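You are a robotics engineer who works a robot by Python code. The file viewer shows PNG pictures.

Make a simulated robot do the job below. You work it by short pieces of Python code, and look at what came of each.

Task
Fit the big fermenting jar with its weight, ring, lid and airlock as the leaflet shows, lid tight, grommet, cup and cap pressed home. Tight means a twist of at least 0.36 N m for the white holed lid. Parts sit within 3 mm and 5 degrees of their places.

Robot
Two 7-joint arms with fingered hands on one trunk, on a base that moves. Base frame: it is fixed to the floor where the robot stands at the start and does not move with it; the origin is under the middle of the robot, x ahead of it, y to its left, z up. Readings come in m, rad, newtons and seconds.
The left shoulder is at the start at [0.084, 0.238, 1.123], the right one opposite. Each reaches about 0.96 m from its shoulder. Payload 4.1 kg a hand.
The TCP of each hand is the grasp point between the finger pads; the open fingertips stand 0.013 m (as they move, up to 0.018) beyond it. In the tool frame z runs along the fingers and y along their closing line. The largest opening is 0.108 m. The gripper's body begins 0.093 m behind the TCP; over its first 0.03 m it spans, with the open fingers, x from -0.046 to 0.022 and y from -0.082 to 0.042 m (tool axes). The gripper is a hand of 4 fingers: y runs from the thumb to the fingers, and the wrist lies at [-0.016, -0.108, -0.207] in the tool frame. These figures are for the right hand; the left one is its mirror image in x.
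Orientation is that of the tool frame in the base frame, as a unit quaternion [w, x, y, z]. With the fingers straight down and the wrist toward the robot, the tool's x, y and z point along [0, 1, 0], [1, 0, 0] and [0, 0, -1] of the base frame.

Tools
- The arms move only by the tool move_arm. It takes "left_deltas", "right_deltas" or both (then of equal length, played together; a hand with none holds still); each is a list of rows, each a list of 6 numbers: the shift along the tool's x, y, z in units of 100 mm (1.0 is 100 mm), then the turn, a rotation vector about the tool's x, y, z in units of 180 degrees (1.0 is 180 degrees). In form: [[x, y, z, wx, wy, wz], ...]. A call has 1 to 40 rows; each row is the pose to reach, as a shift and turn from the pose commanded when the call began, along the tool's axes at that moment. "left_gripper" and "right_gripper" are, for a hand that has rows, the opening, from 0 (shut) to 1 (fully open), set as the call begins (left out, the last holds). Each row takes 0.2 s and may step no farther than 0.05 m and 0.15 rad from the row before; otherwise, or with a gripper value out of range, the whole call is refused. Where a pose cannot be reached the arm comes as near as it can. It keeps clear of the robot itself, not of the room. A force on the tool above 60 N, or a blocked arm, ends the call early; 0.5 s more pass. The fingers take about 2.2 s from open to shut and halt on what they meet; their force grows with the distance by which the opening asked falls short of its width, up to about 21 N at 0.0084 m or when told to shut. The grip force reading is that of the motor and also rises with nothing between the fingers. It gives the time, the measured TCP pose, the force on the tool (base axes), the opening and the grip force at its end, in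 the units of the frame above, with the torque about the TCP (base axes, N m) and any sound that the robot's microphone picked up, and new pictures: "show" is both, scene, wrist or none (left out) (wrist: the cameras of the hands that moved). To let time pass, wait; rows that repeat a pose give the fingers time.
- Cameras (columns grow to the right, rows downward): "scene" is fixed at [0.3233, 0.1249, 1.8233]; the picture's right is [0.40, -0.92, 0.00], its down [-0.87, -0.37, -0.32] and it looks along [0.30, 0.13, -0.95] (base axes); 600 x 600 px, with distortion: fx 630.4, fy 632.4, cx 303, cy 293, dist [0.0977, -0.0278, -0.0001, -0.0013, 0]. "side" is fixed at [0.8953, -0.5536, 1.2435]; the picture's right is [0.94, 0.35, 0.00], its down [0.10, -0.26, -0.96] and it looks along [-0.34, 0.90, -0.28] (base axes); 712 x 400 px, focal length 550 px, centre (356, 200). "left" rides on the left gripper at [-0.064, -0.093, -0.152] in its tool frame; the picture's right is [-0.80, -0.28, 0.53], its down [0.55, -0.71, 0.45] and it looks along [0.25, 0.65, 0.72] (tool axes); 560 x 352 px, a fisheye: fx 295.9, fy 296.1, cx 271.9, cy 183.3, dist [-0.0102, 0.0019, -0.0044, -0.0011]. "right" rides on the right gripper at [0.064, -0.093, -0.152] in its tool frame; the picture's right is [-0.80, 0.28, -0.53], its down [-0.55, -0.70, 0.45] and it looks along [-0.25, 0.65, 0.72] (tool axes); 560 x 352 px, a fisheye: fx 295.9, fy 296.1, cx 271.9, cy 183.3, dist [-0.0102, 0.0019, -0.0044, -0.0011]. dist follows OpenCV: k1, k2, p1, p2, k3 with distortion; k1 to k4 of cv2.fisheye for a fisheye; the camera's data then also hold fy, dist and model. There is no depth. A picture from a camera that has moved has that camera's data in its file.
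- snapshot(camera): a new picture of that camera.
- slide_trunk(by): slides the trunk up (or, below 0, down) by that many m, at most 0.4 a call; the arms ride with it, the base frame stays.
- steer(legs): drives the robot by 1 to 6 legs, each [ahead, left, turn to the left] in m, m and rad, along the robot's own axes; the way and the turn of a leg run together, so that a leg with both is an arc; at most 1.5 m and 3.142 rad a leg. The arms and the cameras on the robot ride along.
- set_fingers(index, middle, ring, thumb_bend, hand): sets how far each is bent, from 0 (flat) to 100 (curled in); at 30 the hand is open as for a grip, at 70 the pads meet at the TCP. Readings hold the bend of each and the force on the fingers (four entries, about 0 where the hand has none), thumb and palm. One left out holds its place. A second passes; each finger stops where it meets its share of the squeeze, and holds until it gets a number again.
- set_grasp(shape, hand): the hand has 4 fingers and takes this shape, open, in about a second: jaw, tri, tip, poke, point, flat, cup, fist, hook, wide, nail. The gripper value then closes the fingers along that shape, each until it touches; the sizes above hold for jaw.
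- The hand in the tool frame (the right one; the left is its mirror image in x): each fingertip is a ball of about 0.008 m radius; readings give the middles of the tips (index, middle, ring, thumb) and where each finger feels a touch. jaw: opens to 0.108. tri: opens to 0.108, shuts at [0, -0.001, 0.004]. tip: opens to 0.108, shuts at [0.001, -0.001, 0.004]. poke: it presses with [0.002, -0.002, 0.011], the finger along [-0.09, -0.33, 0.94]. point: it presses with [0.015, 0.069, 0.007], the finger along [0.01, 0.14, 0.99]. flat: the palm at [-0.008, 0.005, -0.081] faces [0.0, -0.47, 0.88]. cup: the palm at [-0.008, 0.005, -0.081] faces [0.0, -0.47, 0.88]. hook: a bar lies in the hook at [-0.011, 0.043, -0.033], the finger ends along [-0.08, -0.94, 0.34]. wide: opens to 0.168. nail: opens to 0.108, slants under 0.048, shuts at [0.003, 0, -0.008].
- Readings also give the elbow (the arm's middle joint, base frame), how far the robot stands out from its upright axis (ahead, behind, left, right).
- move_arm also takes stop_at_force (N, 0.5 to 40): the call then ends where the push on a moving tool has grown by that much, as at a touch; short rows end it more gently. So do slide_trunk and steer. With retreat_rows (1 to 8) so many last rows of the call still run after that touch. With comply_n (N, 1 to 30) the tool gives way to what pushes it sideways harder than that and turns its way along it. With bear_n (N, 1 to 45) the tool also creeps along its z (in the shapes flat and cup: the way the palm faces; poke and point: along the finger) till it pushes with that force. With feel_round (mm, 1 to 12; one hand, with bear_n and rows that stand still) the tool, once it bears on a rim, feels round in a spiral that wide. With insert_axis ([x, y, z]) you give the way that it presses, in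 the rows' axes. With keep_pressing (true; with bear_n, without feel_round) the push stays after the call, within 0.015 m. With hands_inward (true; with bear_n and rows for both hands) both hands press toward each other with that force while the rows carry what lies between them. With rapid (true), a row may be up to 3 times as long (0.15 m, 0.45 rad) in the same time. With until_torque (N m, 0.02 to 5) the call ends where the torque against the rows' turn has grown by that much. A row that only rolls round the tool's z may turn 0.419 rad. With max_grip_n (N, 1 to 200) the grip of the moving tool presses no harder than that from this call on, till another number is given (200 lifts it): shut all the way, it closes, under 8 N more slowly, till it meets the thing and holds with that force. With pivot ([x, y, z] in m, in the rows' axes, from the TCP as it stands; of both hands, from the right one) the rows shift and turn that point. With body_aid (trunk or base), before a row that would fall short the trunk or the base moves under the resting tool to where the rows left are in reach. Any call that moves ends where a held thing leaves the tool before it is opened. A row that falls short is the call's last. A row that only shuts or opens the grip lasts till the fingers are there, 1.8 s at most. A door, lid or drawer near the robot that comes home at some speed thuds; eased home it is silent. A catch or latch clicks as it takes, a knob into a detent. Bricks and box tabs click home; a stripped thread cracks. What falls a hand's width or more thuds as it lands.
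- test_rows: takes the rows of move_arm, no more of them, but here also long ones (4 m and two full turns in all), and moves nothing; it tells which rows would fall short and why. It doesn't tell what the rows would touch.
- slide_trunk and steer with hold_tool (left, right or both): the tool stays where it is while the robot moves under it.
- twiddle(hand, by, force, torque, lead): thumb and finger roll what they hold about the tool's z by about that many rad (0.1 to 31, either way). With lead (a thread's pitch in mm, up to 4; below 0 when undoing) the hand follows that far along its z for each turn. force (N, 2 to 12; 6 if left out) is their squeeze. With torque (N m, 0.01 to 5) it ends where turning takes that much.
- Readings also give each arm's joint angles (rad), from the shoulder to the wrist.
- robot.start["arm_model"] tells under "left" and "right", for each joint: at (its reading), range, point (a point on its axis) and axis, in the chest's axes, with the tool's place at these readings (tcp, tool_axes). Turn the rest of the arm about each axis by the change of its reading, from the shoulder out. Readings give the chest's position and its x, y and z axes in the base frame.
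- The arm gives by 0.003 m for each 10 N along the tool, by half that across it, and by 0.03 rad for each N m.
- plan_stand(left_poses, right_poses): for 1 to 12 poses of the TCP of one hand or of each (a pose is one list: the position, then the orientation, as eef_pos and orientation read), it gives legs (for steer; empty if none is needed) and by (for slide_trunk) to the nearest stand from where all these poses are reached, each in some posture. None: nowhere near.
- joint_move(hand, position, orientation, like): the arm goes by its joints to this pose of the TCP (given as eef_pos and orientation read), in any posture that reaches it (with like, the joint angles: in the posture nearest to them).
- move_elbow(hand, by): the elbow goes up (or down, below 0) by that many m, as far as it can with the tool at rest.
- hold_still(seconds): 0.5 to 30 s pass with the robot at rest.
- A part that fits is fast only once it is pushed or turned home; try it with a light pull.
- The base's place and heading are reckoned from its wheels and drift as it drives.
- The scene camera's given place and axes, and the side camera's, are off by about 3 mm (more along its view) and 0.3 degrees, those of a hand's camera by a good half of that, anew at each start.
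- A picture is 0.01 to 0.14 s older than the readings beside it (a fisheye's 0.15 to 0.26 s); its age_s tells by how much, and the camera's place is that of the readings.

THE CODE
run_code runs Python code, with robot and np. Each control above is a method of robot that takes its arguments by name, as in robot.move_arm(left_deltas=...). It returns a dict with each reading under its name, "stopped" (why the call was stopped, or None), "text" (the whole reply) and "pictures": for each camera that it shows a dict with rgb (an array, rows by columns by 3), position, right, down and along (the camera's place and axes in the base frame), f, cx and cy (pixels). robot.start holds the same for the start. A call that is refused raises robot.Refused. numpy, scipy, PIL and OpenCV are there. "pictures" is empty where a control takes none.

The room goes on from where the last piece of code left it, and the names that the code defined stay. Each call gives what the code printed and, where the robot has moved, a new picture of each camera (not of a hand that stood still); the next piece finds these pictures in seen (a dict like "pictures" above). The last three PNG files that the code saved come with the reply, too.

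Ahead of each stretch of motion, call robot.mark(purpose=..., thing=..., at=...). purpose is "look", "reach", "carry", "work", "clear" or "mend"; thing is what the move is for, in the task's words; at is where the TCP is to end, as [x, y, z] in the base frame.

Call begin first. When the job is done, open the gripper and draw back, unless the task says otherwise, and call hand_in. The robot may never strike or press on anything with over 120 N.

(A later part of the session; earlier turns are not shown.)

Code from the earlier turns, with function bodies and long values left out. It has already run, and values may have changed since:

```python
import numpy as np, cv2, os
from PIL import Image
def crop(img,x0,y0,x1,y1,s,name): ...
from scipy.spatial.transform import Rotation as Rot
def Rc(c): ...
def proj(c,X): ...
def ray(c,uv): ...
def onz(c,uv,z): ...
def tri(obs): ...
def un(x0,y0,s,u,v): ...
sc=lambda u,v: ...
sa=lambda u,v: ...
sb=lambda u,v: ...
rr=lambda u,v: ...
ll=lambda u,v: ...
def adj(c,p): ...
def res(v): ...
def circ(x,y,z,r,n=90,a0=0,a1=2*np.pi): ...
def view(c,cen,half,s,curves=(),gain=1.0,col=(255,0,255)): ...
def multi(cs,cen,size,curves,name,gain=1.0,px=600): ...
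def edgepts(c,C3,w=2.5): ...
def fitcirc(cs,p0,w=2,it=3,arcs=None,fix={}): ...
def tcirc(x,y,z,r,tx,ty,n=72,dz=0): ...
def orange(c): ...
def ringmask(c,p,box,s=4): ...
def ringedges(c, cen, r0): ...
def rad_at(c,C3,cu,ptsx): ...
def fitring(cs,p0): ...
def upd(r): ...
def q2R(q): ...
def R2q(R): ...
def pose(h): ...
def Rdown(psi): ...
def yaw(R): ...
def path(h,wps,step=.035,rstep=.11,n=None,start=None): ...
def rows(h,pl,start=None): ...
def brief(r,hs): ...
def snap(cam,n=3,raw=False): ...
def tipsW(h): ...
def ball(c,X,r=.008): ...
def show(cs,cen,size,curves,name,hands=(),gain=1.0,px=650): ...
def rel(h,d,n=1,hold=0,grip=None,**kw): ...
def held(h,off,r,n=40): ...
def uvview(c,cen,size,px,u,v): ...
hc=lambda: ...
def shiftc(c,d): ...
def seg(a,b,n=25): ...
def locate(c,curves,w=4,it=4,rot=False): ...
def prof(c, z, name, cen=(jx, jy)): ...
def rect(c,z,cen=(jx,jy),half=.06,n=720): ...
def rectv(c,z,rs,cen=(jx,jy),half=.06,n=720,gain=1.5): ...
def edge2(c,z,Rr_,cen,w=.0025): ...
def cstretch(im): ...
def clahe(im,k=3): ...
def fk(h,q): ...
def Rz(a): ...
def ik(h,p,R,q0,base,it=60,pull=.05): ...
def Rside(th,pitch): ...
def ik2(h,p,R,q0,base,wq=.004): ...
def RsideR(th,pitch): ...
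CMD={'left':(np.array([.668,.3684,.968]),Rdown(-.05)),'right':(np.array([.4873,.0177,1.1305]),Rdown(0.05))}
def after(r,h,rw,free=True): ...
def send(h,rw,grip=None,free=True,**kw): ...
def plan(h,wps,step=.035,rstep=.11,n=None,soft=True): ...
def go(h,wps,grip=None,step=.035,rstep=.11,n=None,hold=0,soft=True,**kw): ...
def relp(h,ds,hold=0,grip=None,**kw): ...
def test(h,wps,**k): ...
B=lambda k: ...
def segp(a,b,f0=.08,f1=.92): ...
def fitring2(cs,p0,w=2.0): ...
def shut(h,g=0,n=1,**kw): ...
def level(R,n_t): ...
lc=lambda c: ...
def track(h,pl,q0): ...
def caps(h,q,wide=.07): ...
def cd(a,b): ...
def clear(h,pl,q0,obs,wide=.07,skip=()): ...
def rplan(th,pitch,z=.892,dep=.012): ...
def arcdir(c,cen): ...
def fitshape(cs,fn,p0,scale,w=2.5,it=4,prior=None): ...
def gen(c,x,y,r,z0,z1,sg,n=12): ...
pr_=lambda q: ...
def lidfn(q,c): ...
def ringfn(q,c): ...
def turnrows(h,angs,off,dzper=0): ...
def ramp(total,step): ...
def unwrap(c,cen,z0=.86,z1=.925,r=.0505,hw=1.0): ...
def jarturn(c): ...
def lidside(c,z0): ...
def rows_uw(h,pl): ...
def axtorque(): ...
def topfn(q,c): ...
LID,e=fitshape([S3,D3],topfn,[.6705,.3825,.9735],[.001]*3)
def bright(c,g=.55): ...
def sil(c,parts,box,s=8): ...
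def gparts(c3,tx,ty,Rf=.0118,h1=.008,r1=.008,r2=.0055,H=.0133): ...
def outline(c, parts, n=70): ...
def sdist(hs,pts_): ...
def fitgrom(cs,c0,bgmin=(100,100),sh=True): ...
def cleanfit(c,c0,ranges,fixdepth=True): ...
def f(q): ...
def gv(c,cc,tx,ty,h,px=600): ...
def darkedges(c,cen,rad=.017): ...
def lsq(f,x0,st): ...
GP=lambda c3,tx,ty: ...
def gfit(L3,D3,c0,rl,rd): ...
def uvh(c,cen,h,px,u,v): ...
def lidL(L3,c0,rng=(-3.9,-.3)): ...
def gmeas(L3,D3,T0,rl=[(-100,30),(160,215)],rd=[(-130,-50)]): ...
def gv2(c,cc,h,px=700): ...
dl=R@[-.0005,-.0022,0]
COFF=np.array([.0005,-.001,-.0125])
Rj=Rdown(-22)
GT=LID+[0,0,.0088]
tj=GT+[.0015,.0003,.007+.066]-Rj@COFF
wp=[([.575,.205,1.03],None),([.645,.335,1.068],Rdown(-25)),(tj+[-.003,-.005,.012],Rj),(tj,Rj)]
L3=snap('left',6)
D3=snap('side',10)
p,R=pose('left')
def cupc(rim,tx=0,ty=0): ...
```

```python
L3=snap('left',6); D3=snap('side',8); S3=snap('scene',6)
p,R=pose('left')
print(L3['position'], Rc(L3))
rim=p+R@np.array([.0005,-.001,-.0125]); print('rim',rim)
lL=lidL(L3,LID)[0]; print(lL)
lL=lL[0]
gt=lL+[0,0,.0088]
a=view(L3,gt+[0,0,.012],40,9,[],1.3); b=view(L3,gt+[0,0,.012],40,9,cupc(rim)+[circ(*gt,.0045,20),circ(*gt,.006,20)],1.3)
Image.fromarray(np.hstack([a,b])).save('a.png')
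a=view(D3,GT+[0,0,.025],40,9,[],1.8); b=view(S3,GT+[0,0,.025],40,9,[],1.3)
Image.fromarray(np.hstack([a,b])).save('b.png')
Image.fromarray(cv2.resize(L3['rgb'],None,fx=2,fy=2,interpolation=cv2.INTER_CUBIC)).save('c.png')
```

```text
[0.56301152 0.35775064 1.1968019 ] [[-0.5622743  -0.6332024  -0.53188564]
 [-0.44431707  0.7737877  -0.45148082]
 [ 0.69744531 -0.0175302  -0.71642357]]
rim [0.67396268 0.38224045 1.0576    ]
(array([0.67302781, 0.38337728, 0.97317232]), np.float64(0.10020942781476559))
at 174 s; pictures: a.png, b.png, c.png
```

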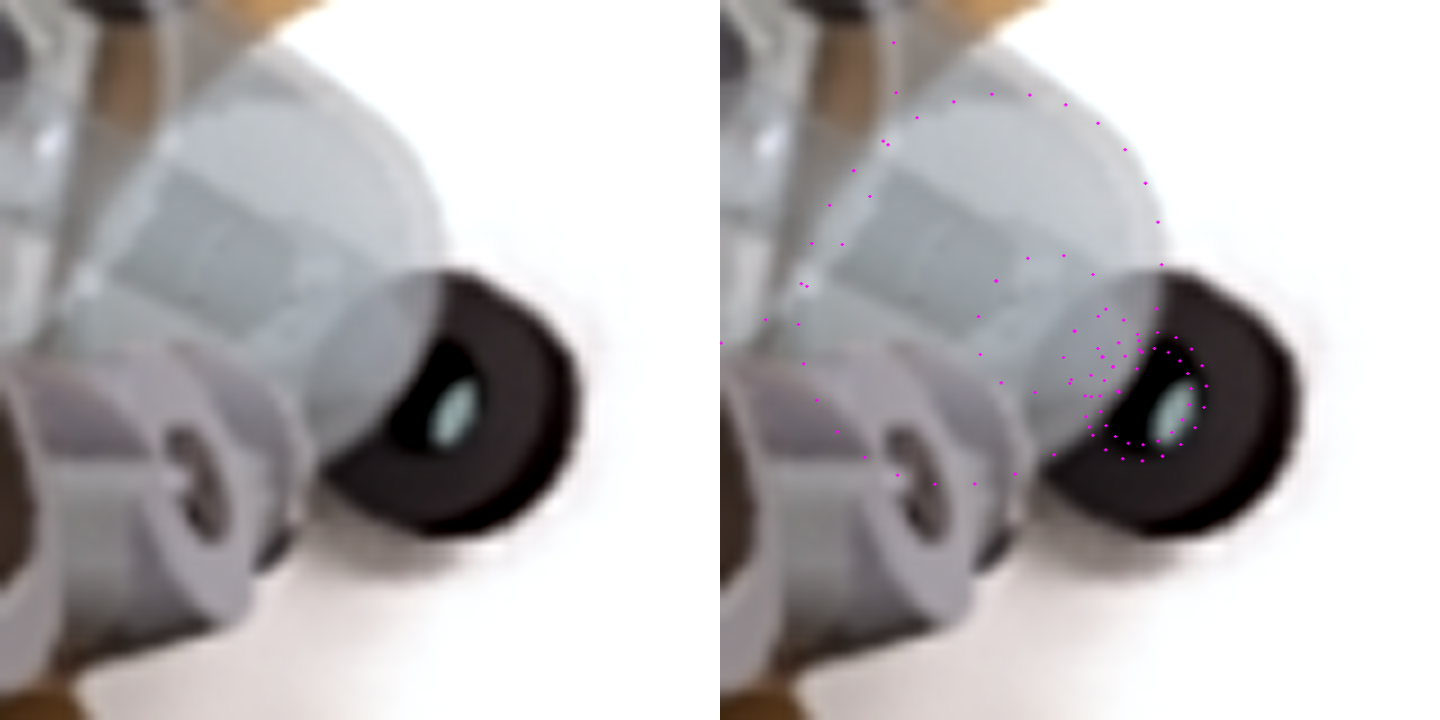

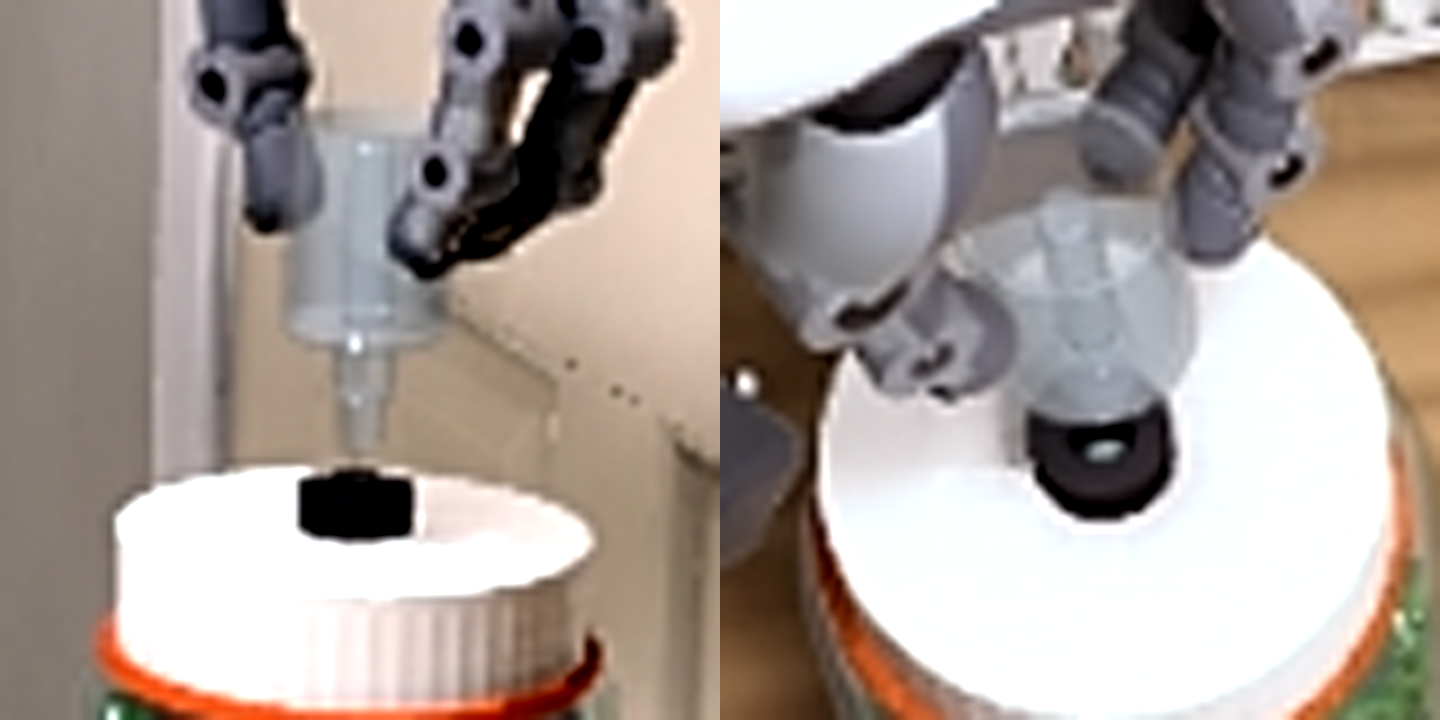

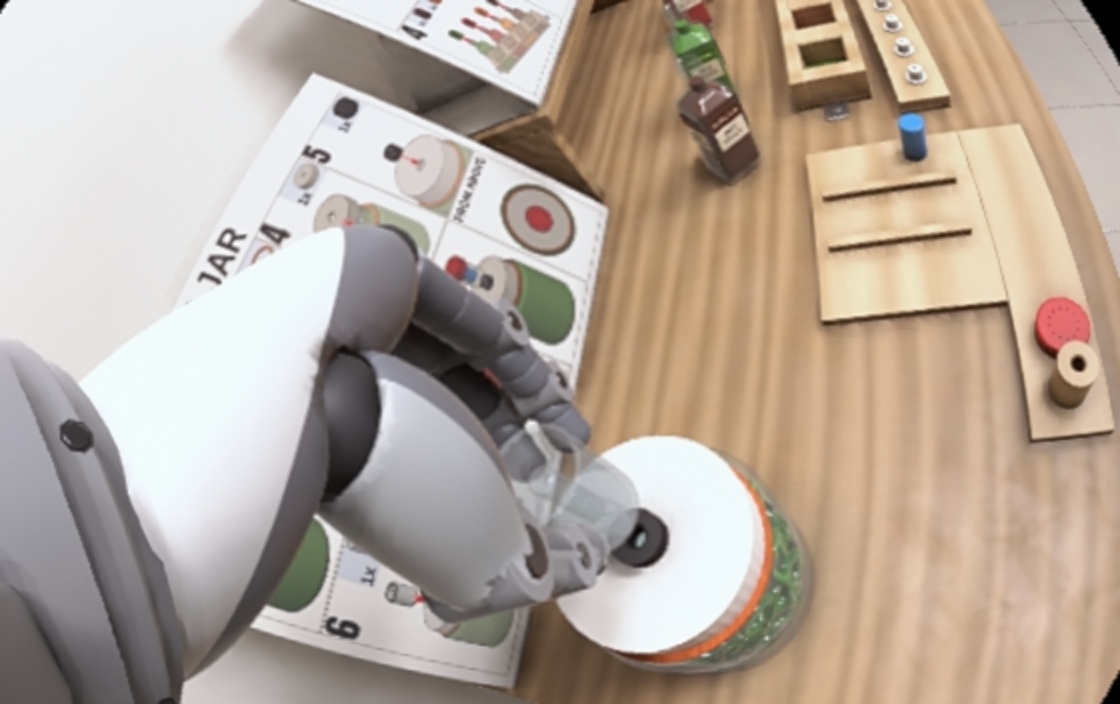

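```python
def cyl(c,ctr,r,z0,z1,n=14):
    d=np.array(ctr[:2])-np.asarray(c['position'])[:2]; d/=np.linalg.norm(d); s=np.array([-d[1],d[0]])
    return [np.c_[np.tile(np.array(ctr[:2])+k*r*s,(n,1)),np.linspace(z0,z1,n)] for k in (-1,1)]
cu=cyl(L3,rim,.0045,rim[2]-.005,rim[2]-.042)+cyl(L3,rim,.0163,rim[2],rim[2]-.042)+cyl(L3,rim,.006,rim[2]-.042,rim[2]-.054,5)+[circ(*gt,.0105,40)]
a=view(L3,gt+[0,0,.035],48,7.5,[],2.2); b=view(L3,gt+[0,0,.035],48,7.5,cu,2.2)
Image.fromarray(np.hstack([a,b])).save('a.png')
r2=np.array([LID[0]+.0018,LID[1]-.001,1.0576])
cu=cupc(r2)+[circ(*GT,.0105,40)]+cyl(S3,r2,.0045,r2[2]-.005,r2[2]-.042)
a=view(S3,GT+[0,0,.04],30,12,[],2.0); b=view(S3,GT+[0,0,.04],30,12,cu,2.0)
Image.fromarray(np.hstack([a,b])).save('b.png')
```

```text
at 174 s; pictures: a.png, b.png
```

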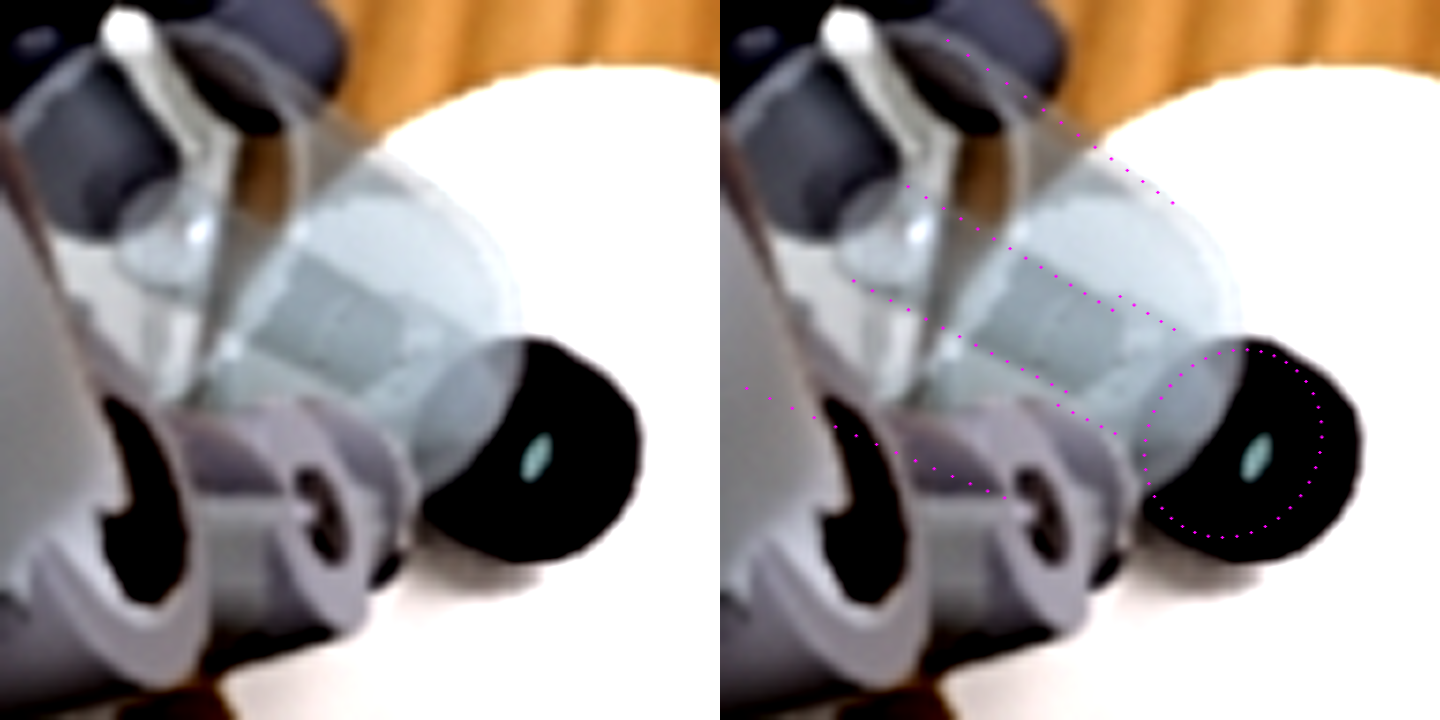

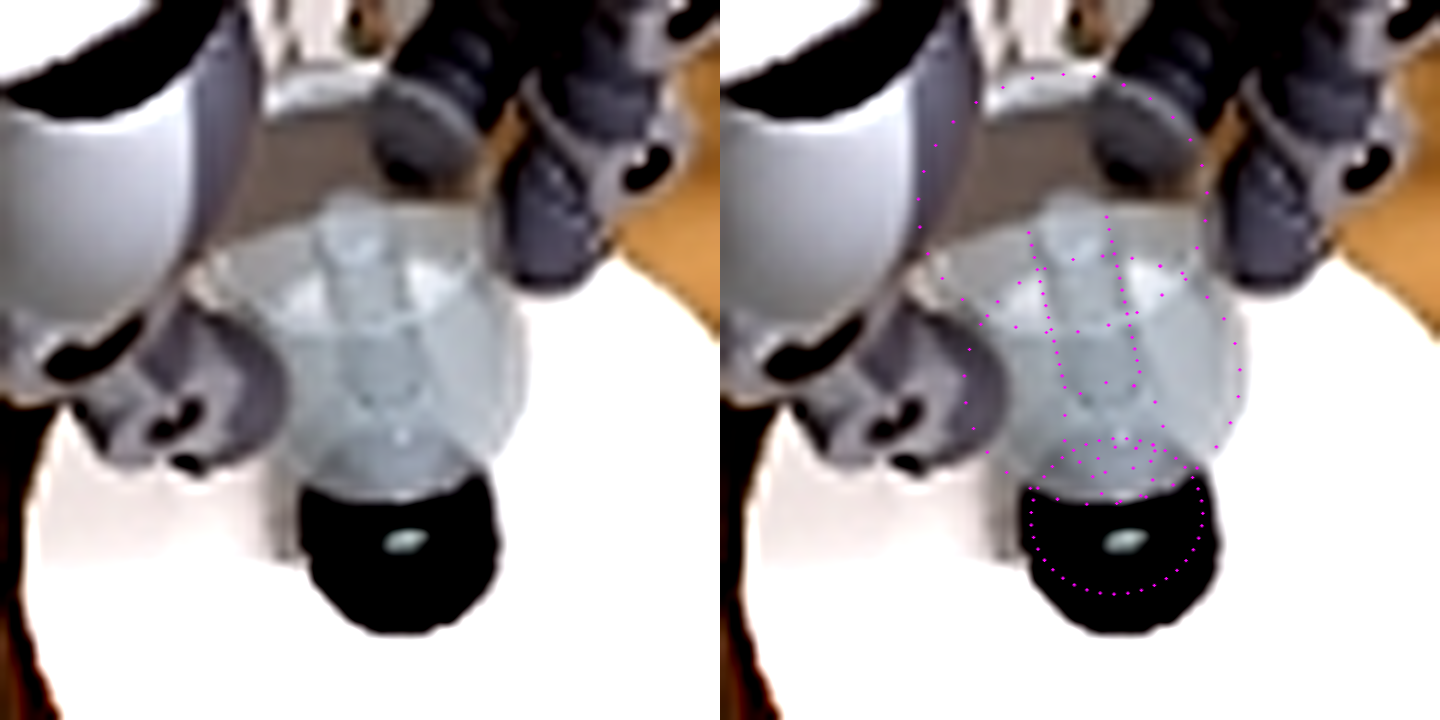

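```python
robot.mark(purpose='carry',thing='airlock cup',at=[0.6715,0.3839,1.025])
dx,dy=-.0019,.001
r=relp('left',[[dx,dy,-.002],[dx,dy,-.005],[dx,dy,-.008],[dx,dy,-.011],[dx,dy,-.014],[dx,dy,-.017],[dx,dy,-.020]],hold=1,stop_at_force=5)
L3=snap('left',4); D3=snap('side',6)
a=view(D3,GT+[0,0,.02],36,10,[],1.8); b=view(L3,gt+[0,0,.025],48,7.5,[],1.6)
Image.fromarray(np.hstack([a,b])).save('a.png')
```

```text
t 175.6 stopped: None
left p [0.6712 0.3826 1.0253] yaw -22.2 z [ 0.  0. -1.] F [0.7, -1.0, 1.7] T [0.02, 0.01, 0.01] w 0.025 gf 15.5
  tips [[-0.0102, 0.0189, 0.0044], [0.0099, 0.0191, 0.0042], [0.0275, -0.0039, -0.0703], [0.0007, -0.0224, 0.0025]] ff [8.3, 8.5, 0.0, 0.1, 14.9, 0.0] bend [61.0, 62.0, 100.0, 59.0]
  q [1.939, 1.489, -1.984, 1.874, 1.714, -0.658, 0.342] elbow [0.2524, 0.5442, 1.3034]
  > left_touch: [[-0.007, 0.0146, 0.0041], [0.0078, 0.0141, 0.0043], -, [0.0013, -0.016, 0.003]]
  > left joints allow a turn about the tool's z of: [2.094, -3.316]
  > heard: snap
  meas-cmd left [-0.2 -1.3  1.5] rot [-0.    -0.    -0.002]
at 176 s; pictures: scene, left, side, a.png
```

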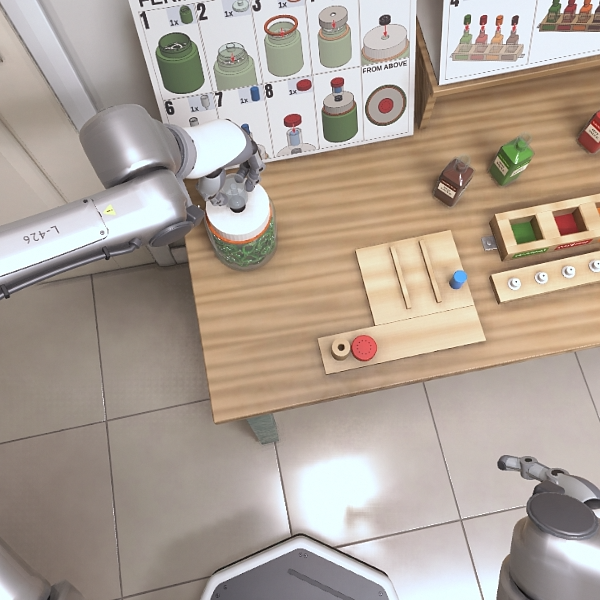

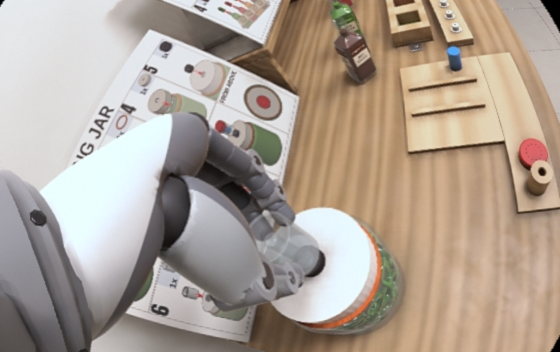

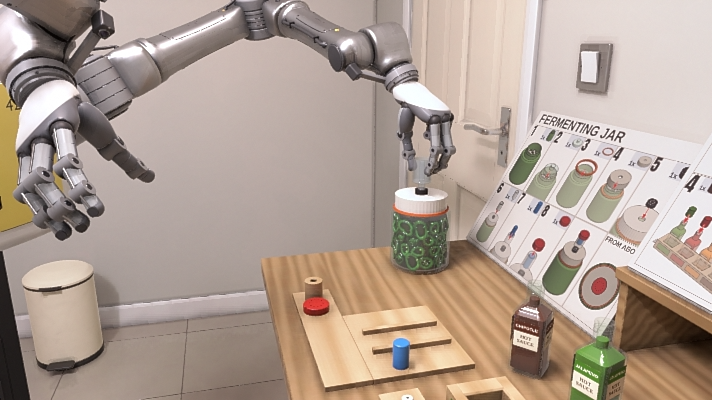

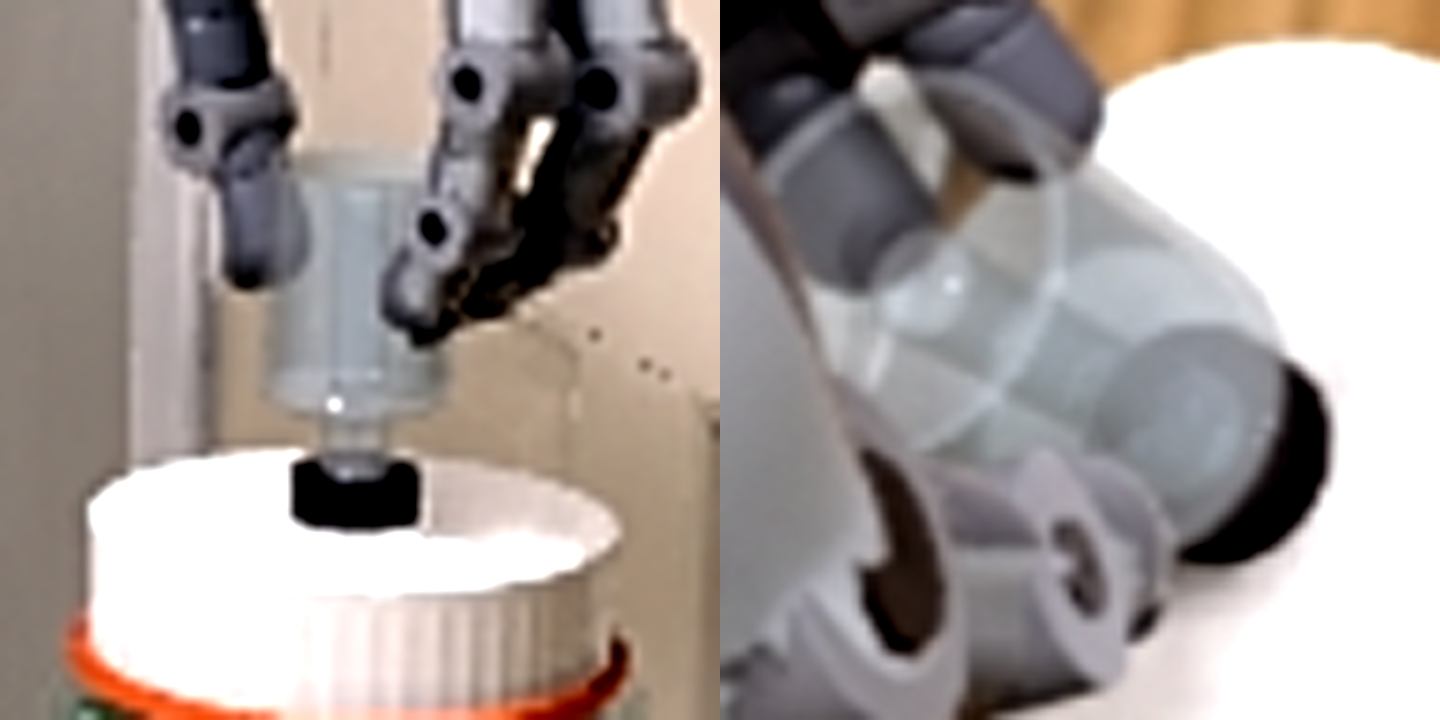

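```python
robot.mark(purpose='work',thing='airlock cup',at=[0.6712,0.3826,1.022])
r=shut('left',None,n=6,bear_n=14)
D3=snap('side',6); L3=snap('left',4)
a=view(D3,GT+[0,0,.02],36,10,[],1.8); b=view(L3,gt+[0,0,.025],48,7.5,[],1.6)
Image.fromarray(np.hstack([a,b])).save('a.png')
```

```text
t 177.3 stopped: None
left p [0.6726 0.3825 1.0243] yaw -22.2 z [ 0.008 -0.004 -1.   ] F [0.0, 1.6, 13.8] T [0.04, 0.01, 0.02] w 0.0264 gf 16.1
  tips [[-0.0102, 0.0189, 0.0044], [0.0088, 0.0193, 0.0037], [0.0275, -0.0039, -0.0703], [0.0005, -0.0238, 0.0031]] ff [7.9, 9.4, 0.1, 0.0, 15.8, 0.1] bend [62.0, 62.0, 100.0, 58.0]
  q [1.93, 1.487, -1.984, 1.874, 1.7, -0.649, 0.351] elbow [0.2549, 0.5442, 1.3026]
  > left_mean force: [0.29, 0.5, 11.2]
  > left_touch: [[-0.0068, 0.0154, 0.0044], [0.0072, 0.0141, 0.0041], -, [0.0002, -0.0167, 0.0028]]
  > right_mean force: [0.0, 0.13, 0.1]
  > left joints allow a turn about the tool's z of: [2.094, -3.316]
  meas-cmd left [ 1.2 -1.1  0.2] rot [-0.004 -0.008 -0.002]
at 177 s; pictures: scene, side, a.png
```

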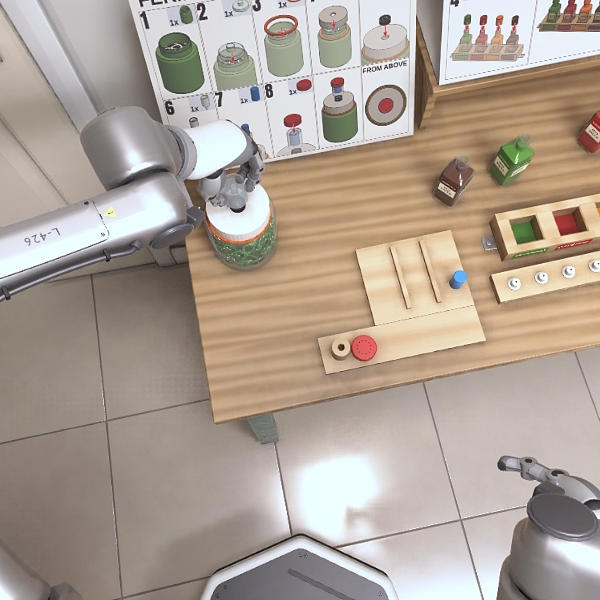

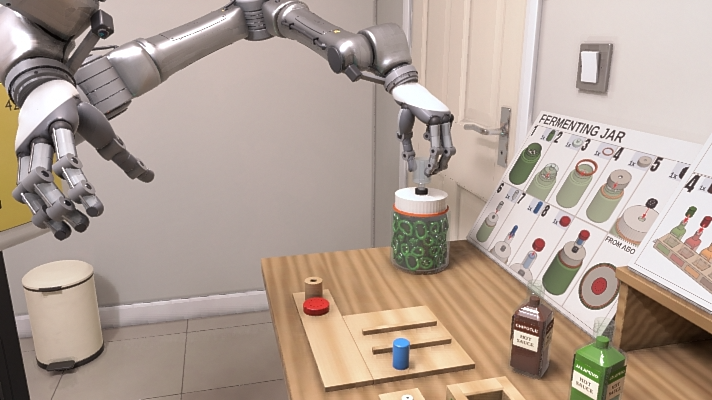

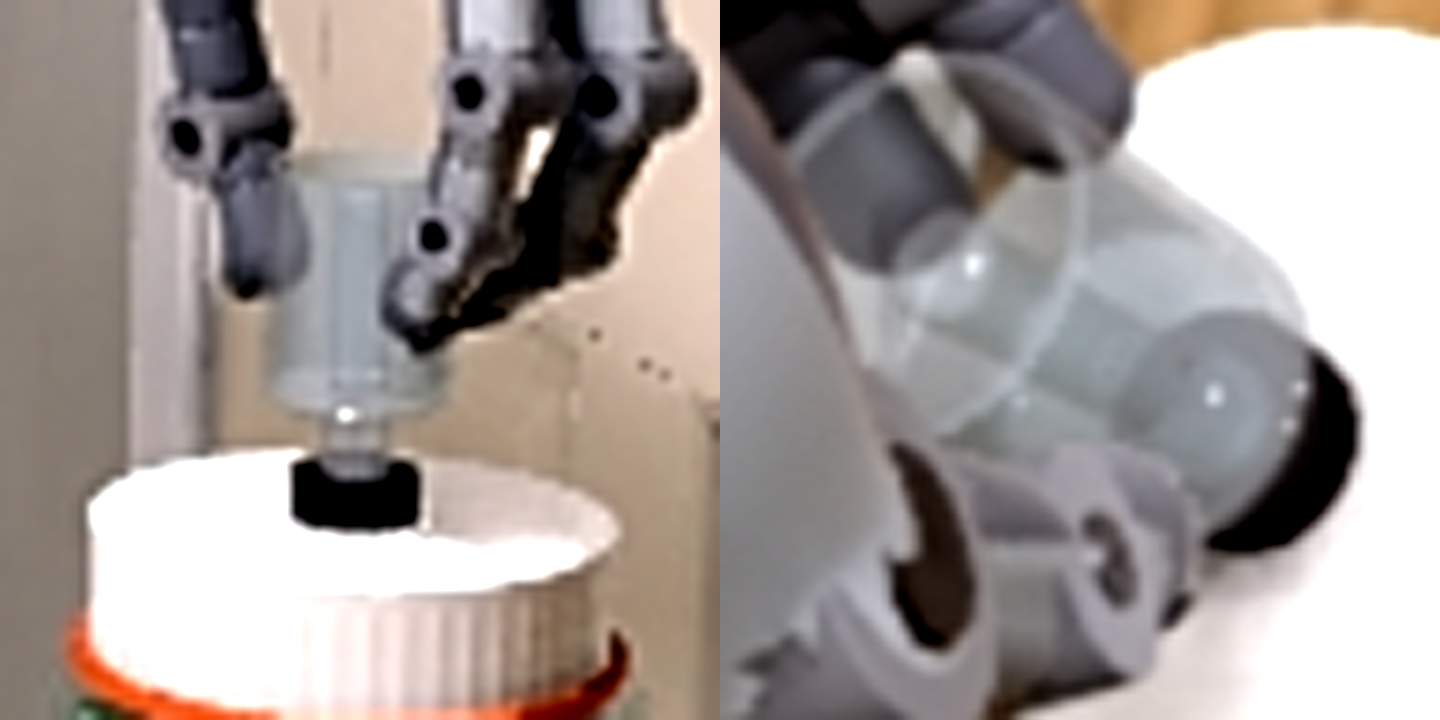

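```python
robot.mark(purpose='work',thing='airlock cup',at=[0.672,0.3826,1.027])
r=relp('left',[[0,0,.001],[0,0,.002]],hold=2)
D3=snap('side',6)
a2=view(D3,GT+[0,0,.02],36,10,[],1.8)
Image.fromarray(np.hstack([a,a2])).save('a.png')
```

```text
t 178.6 stopped: None
left p [0.6724 0.3826 1.0246] yaw -22.2 z [ 0.005 -0.004 -1.   ] F [0.7, 1.0, 10.7] T [0.01, -0.03, 0.04] w 0.0258 gf 15.8
  tips [[-0.0102, 0.0189, 0.0044], [0.0088, 0.0193, 0.0037], [0.0275, -0.0039, -0.0703], [0.0012, -0.0223, 0.003]] ff [8.5, 9.5, 0.0, 0.0, 15.3, 0.0] bend [62.0, 62.0, 100.0, 59.0]
  q [1.932, 1.489, -1.983, 1.874, 1.702, -0.653, 0.349] elbow [0.2549, 0.5442, 1.3026]
  > left_mean force: [1.04, 1.49, 10.54]
  > left_touch: [[-0.0072, 0.0153, 0.0038], [0.0065, 0.0139, 0.0045], -, [0.0008, -0.017, 0.0027]]
  > right_mean force: [0.0, 0.0, -0.1]
  > left joints allow a turn about the tool's z of: [2.094, -3.316]
  meas-cmd left [-0.2  0.1 -1.7] rot [ 0.001  0.003 -0.   ]
at 179 s; pictures: scene, side, a.png
```

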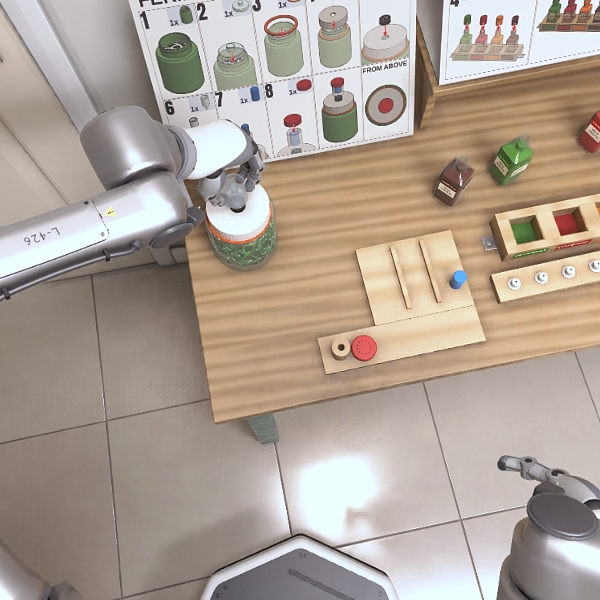

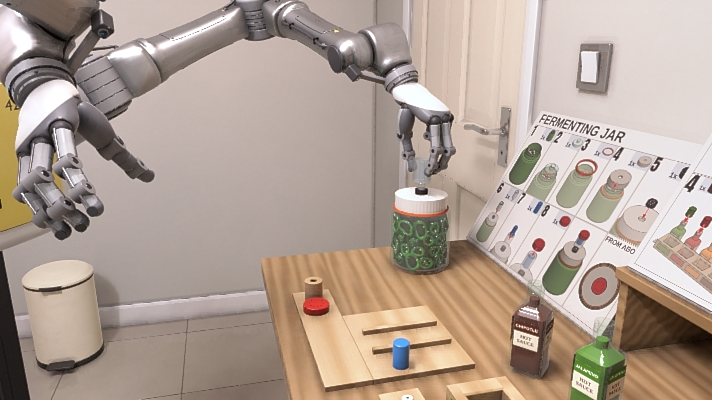

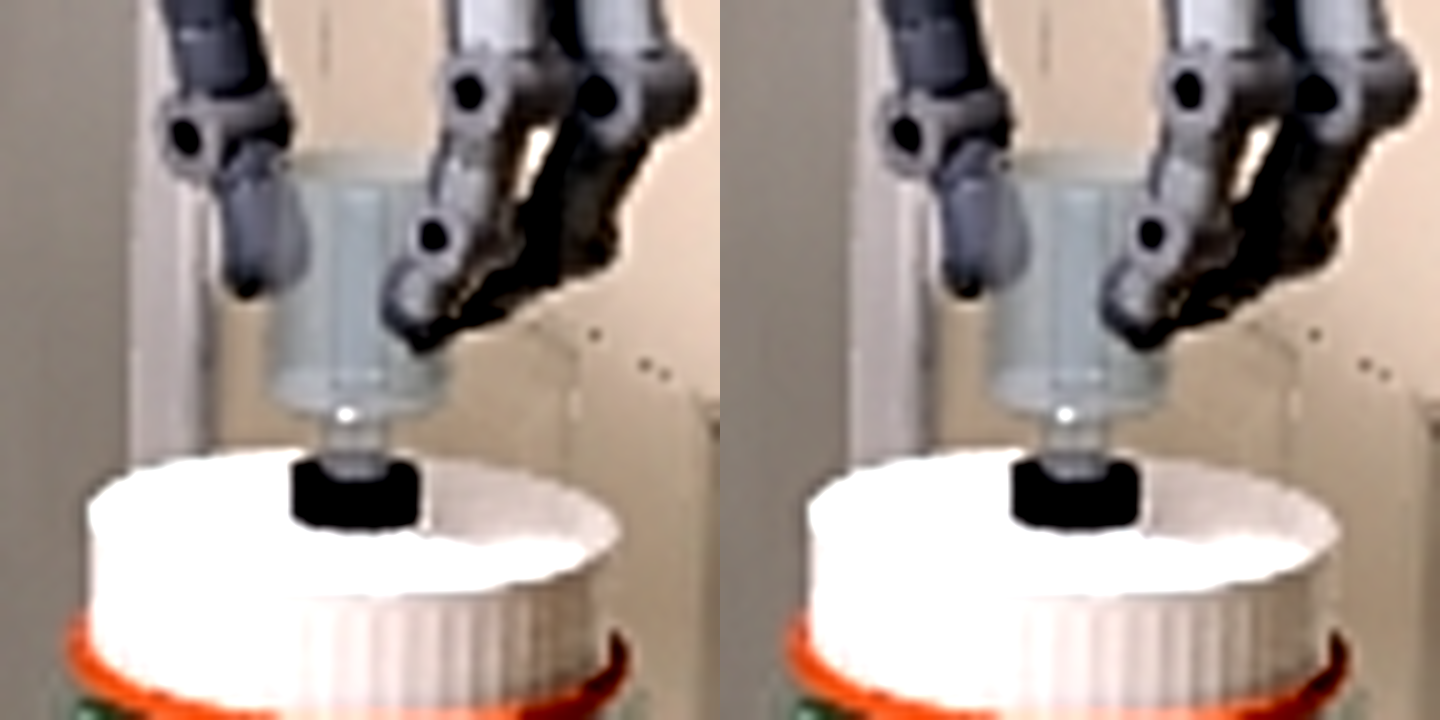

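```python
r=relp('left',[[0,0,.002],[0,0,.004],[0,0,.0055]],hold=2)
D3=snap('side',6)
a2=view(D3,GT+[0,0,.02],36,10,[],1.8)
Image.fromarray(np.hstack([a[:,:720],a2])).save('a.png')
```

```text
t 180.1 stopped: None
left p [0.6724 0.3828 1.0259] yaw -22.2 z [-0.001 -0.003 -1.   ] F [-0.8, 1.4, 1.6] T [0.0, 0.02, 0.03] w 0.0258 gf 16.4
  tips [[-0.0102, 0.0189, 0.0044], [0.0088, 0.0193, 0.0037], [0.0275, -0.0039, -0.0703], [0.0012, -0.0223, 0.003]] ff [7.9, 7.7, 0.0, 0.1, 15.1, 0.0] bend [62.0, 62.0, 100.0, 59.0]
  q [1.934, 1.487, -1.977, 1.873, 1.71, -0.661, 0.346] elbow [0.2558, 0.5423, 1.3014]
  > left_mean force: [-0.7, 0.32, 2.11]
  > left_touch: [[-0.007, 0.014, 0.0044], [0.0075, 0.0144, 0.0037], -, [0.0008, -0.0171, 0.0018]]
  > right_mean force: [0.17, -0.23, 0.2]
  > left joints allow a turn about the tool's z of: [2.094, -3.316]
  meas-cmd left [-0.1  0.3 -5.5] rot [ 0.001  0.008 -0.   ]
at 180 s; pictures: scene, side, a.png
```

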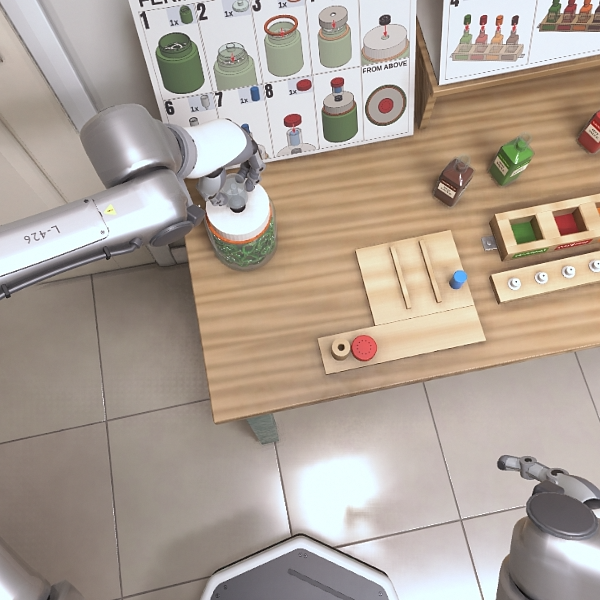

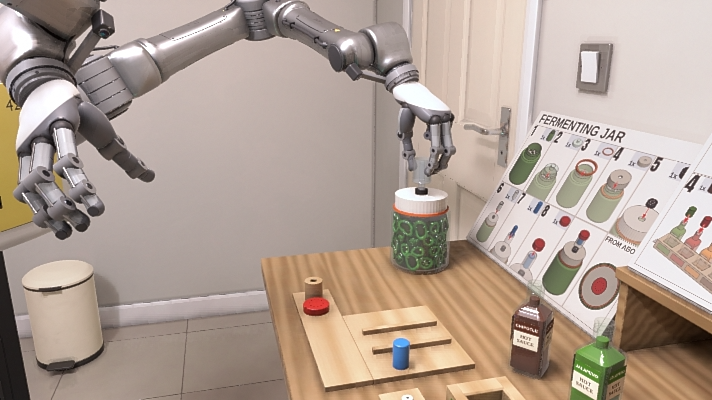

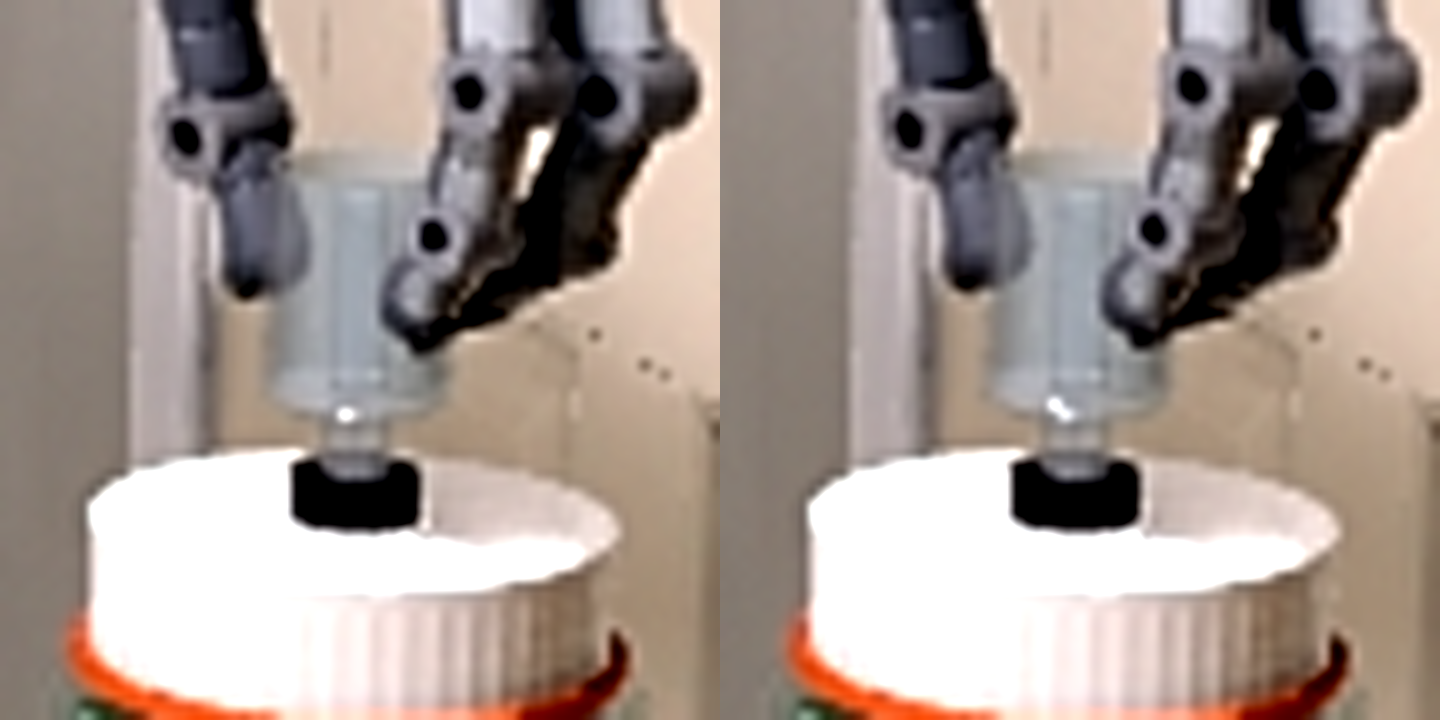

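```python
r=relp('left',[[0,0,.0013],[0,0,.0026]],hold=2)
D3=snap('side',6); L3=snap('left',4); S3=snap('scene',4)
a2=view(D3,GT+[0,0,.02],36,10,[],1.8)
Image.fromarray(np.hstack([a[:,:720],a2])).save('a.png')
```

```text
t 181.4 stopped: None
left p [0.6711 0.3826 1.0262] yaw -22.2 z [-0.001 -0.003 -1.   ] F [0.8, -0.4, -3.5] T [0.02, -0.02, 0.02] w 0.0252 gf 16.3
  tips [[-0.0102, 0.0189, 0.0044], [0.0088, 0.0193, 0.0037], [0.0275, -0.0039, -0.0703], [0.0012, -0.0223, 0.003]] ff [8.9, 8.1, 0.0, 0.0, 14.0, 0.0] bend [62.0, 61.0, 100.0, 59.0]
  q [1.936, 1.492, -1.977, 1.876, 1.709, -0.665, 0.346] elbow [0.2496, 0.5448, 1.3003]
  > left_mean force: [0.83, -0.46, -2.95]
  > left_touch: [[-0.0066, 0.015, 0.0043], [0.007, 0.0147, 0.0039], -, [0.0018, -0.0169, 0.0037]]
  > right_mean force: [0.3, -0.08, -0.11]
  > left joints allow a turn about the tool's z of: [2.094, -3.316]
  meas-cmd left [-1.4  0.  -6.4] rot [ 0.001  0.006 -0.   ]
at 181 s; pictures: scene, side, a.png
```

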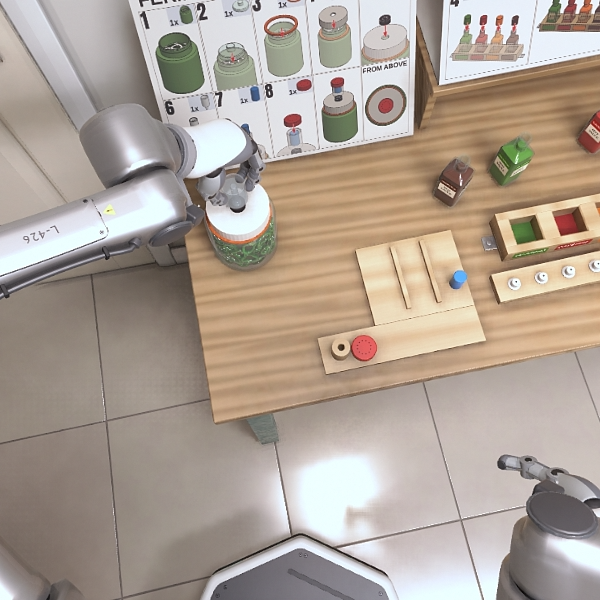

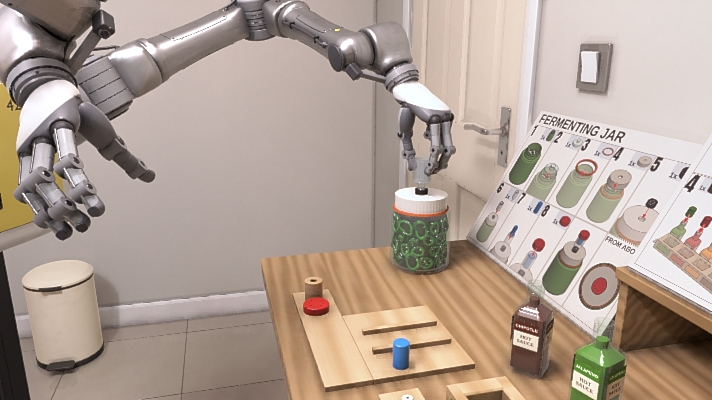

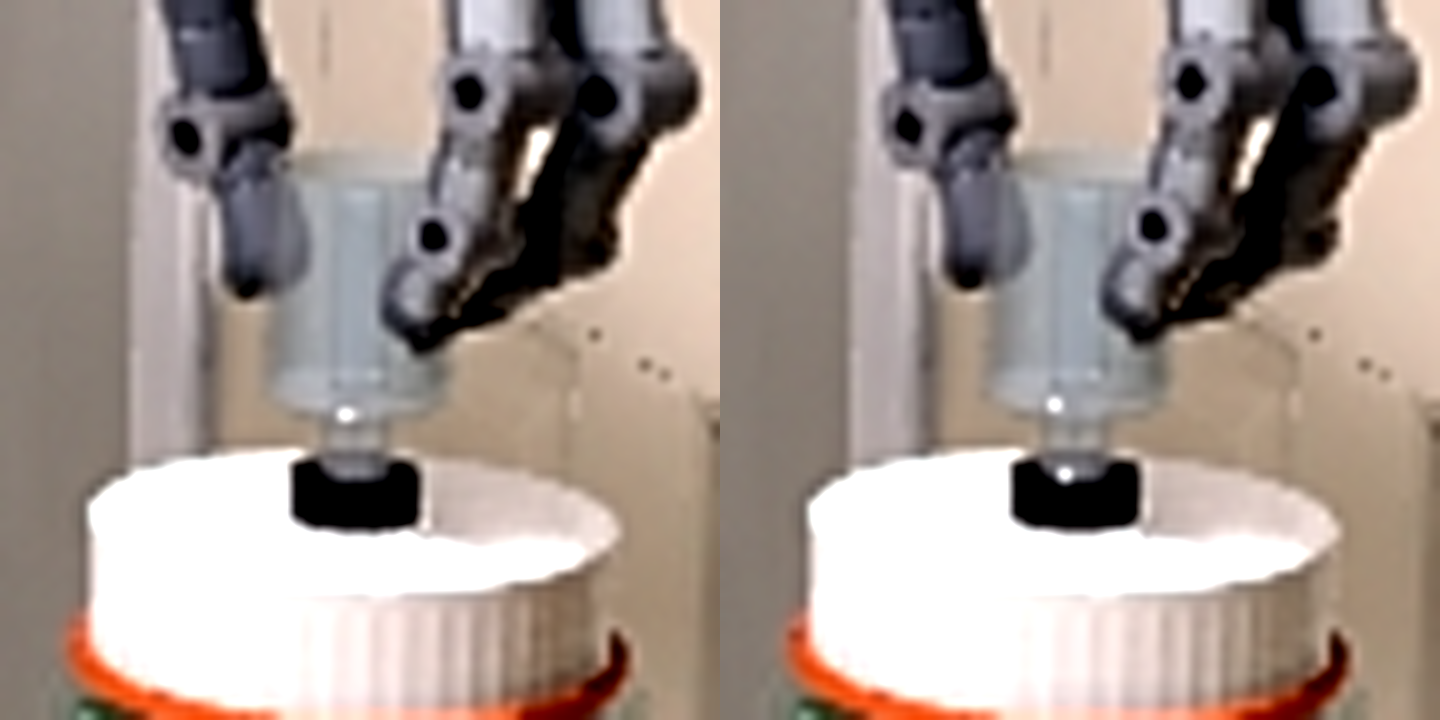

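```python
CMD['left']=(np.array([0.6716,0.3828,1.0275]),Rdown(-22.1))
FL=np.array([0.7358,0.0358,0.880])
flc=lambda q:[circ(q[0],q[1],q[2],.0104,24),circ(q[0],q[1],q[2]-.0336,.0104,24)]
show([S3,D3,L3],FL-[0,0,.015],.035,flc(FL),'a.png',px=480)
for y in (-22,-35):
    print(y); test('left',[([.6716,.3828,1.07],Rdown(-22)),([.69,.27,1.06],Rdown(y)),([.735,.06,.95],Rdown(y)),([.7358,.0358,.91],Rdown(y)),([.7358,.0358,.876],Rdown(y))])
Image.fromarray(cv2.resize(S3['rgb'][60:180,150:420],None,fx=5,fy=5,interpolation=cv2.INTER_CUBIC)).save('b.png')
```

```text
-22
every row is in reach
left fingertips at the last pose, as now bent (base frame): [[0.75, 0.02, 0.871], [0.757, 0.038, 0.871], [0.742, 0.063, 0.946], [0.716, 0.046, 0.872]]
-35
every row is in reach
left fingertips at the last pose, as now bent (base frame): [[0.746, 0.017, 0.871], [0.757, 0.033, 0.871], [0.748, 0.061, 0.946], [0.718, 0.05, 0.872]]
at 181 s; pictures: scene, side, a.png, b.png
```

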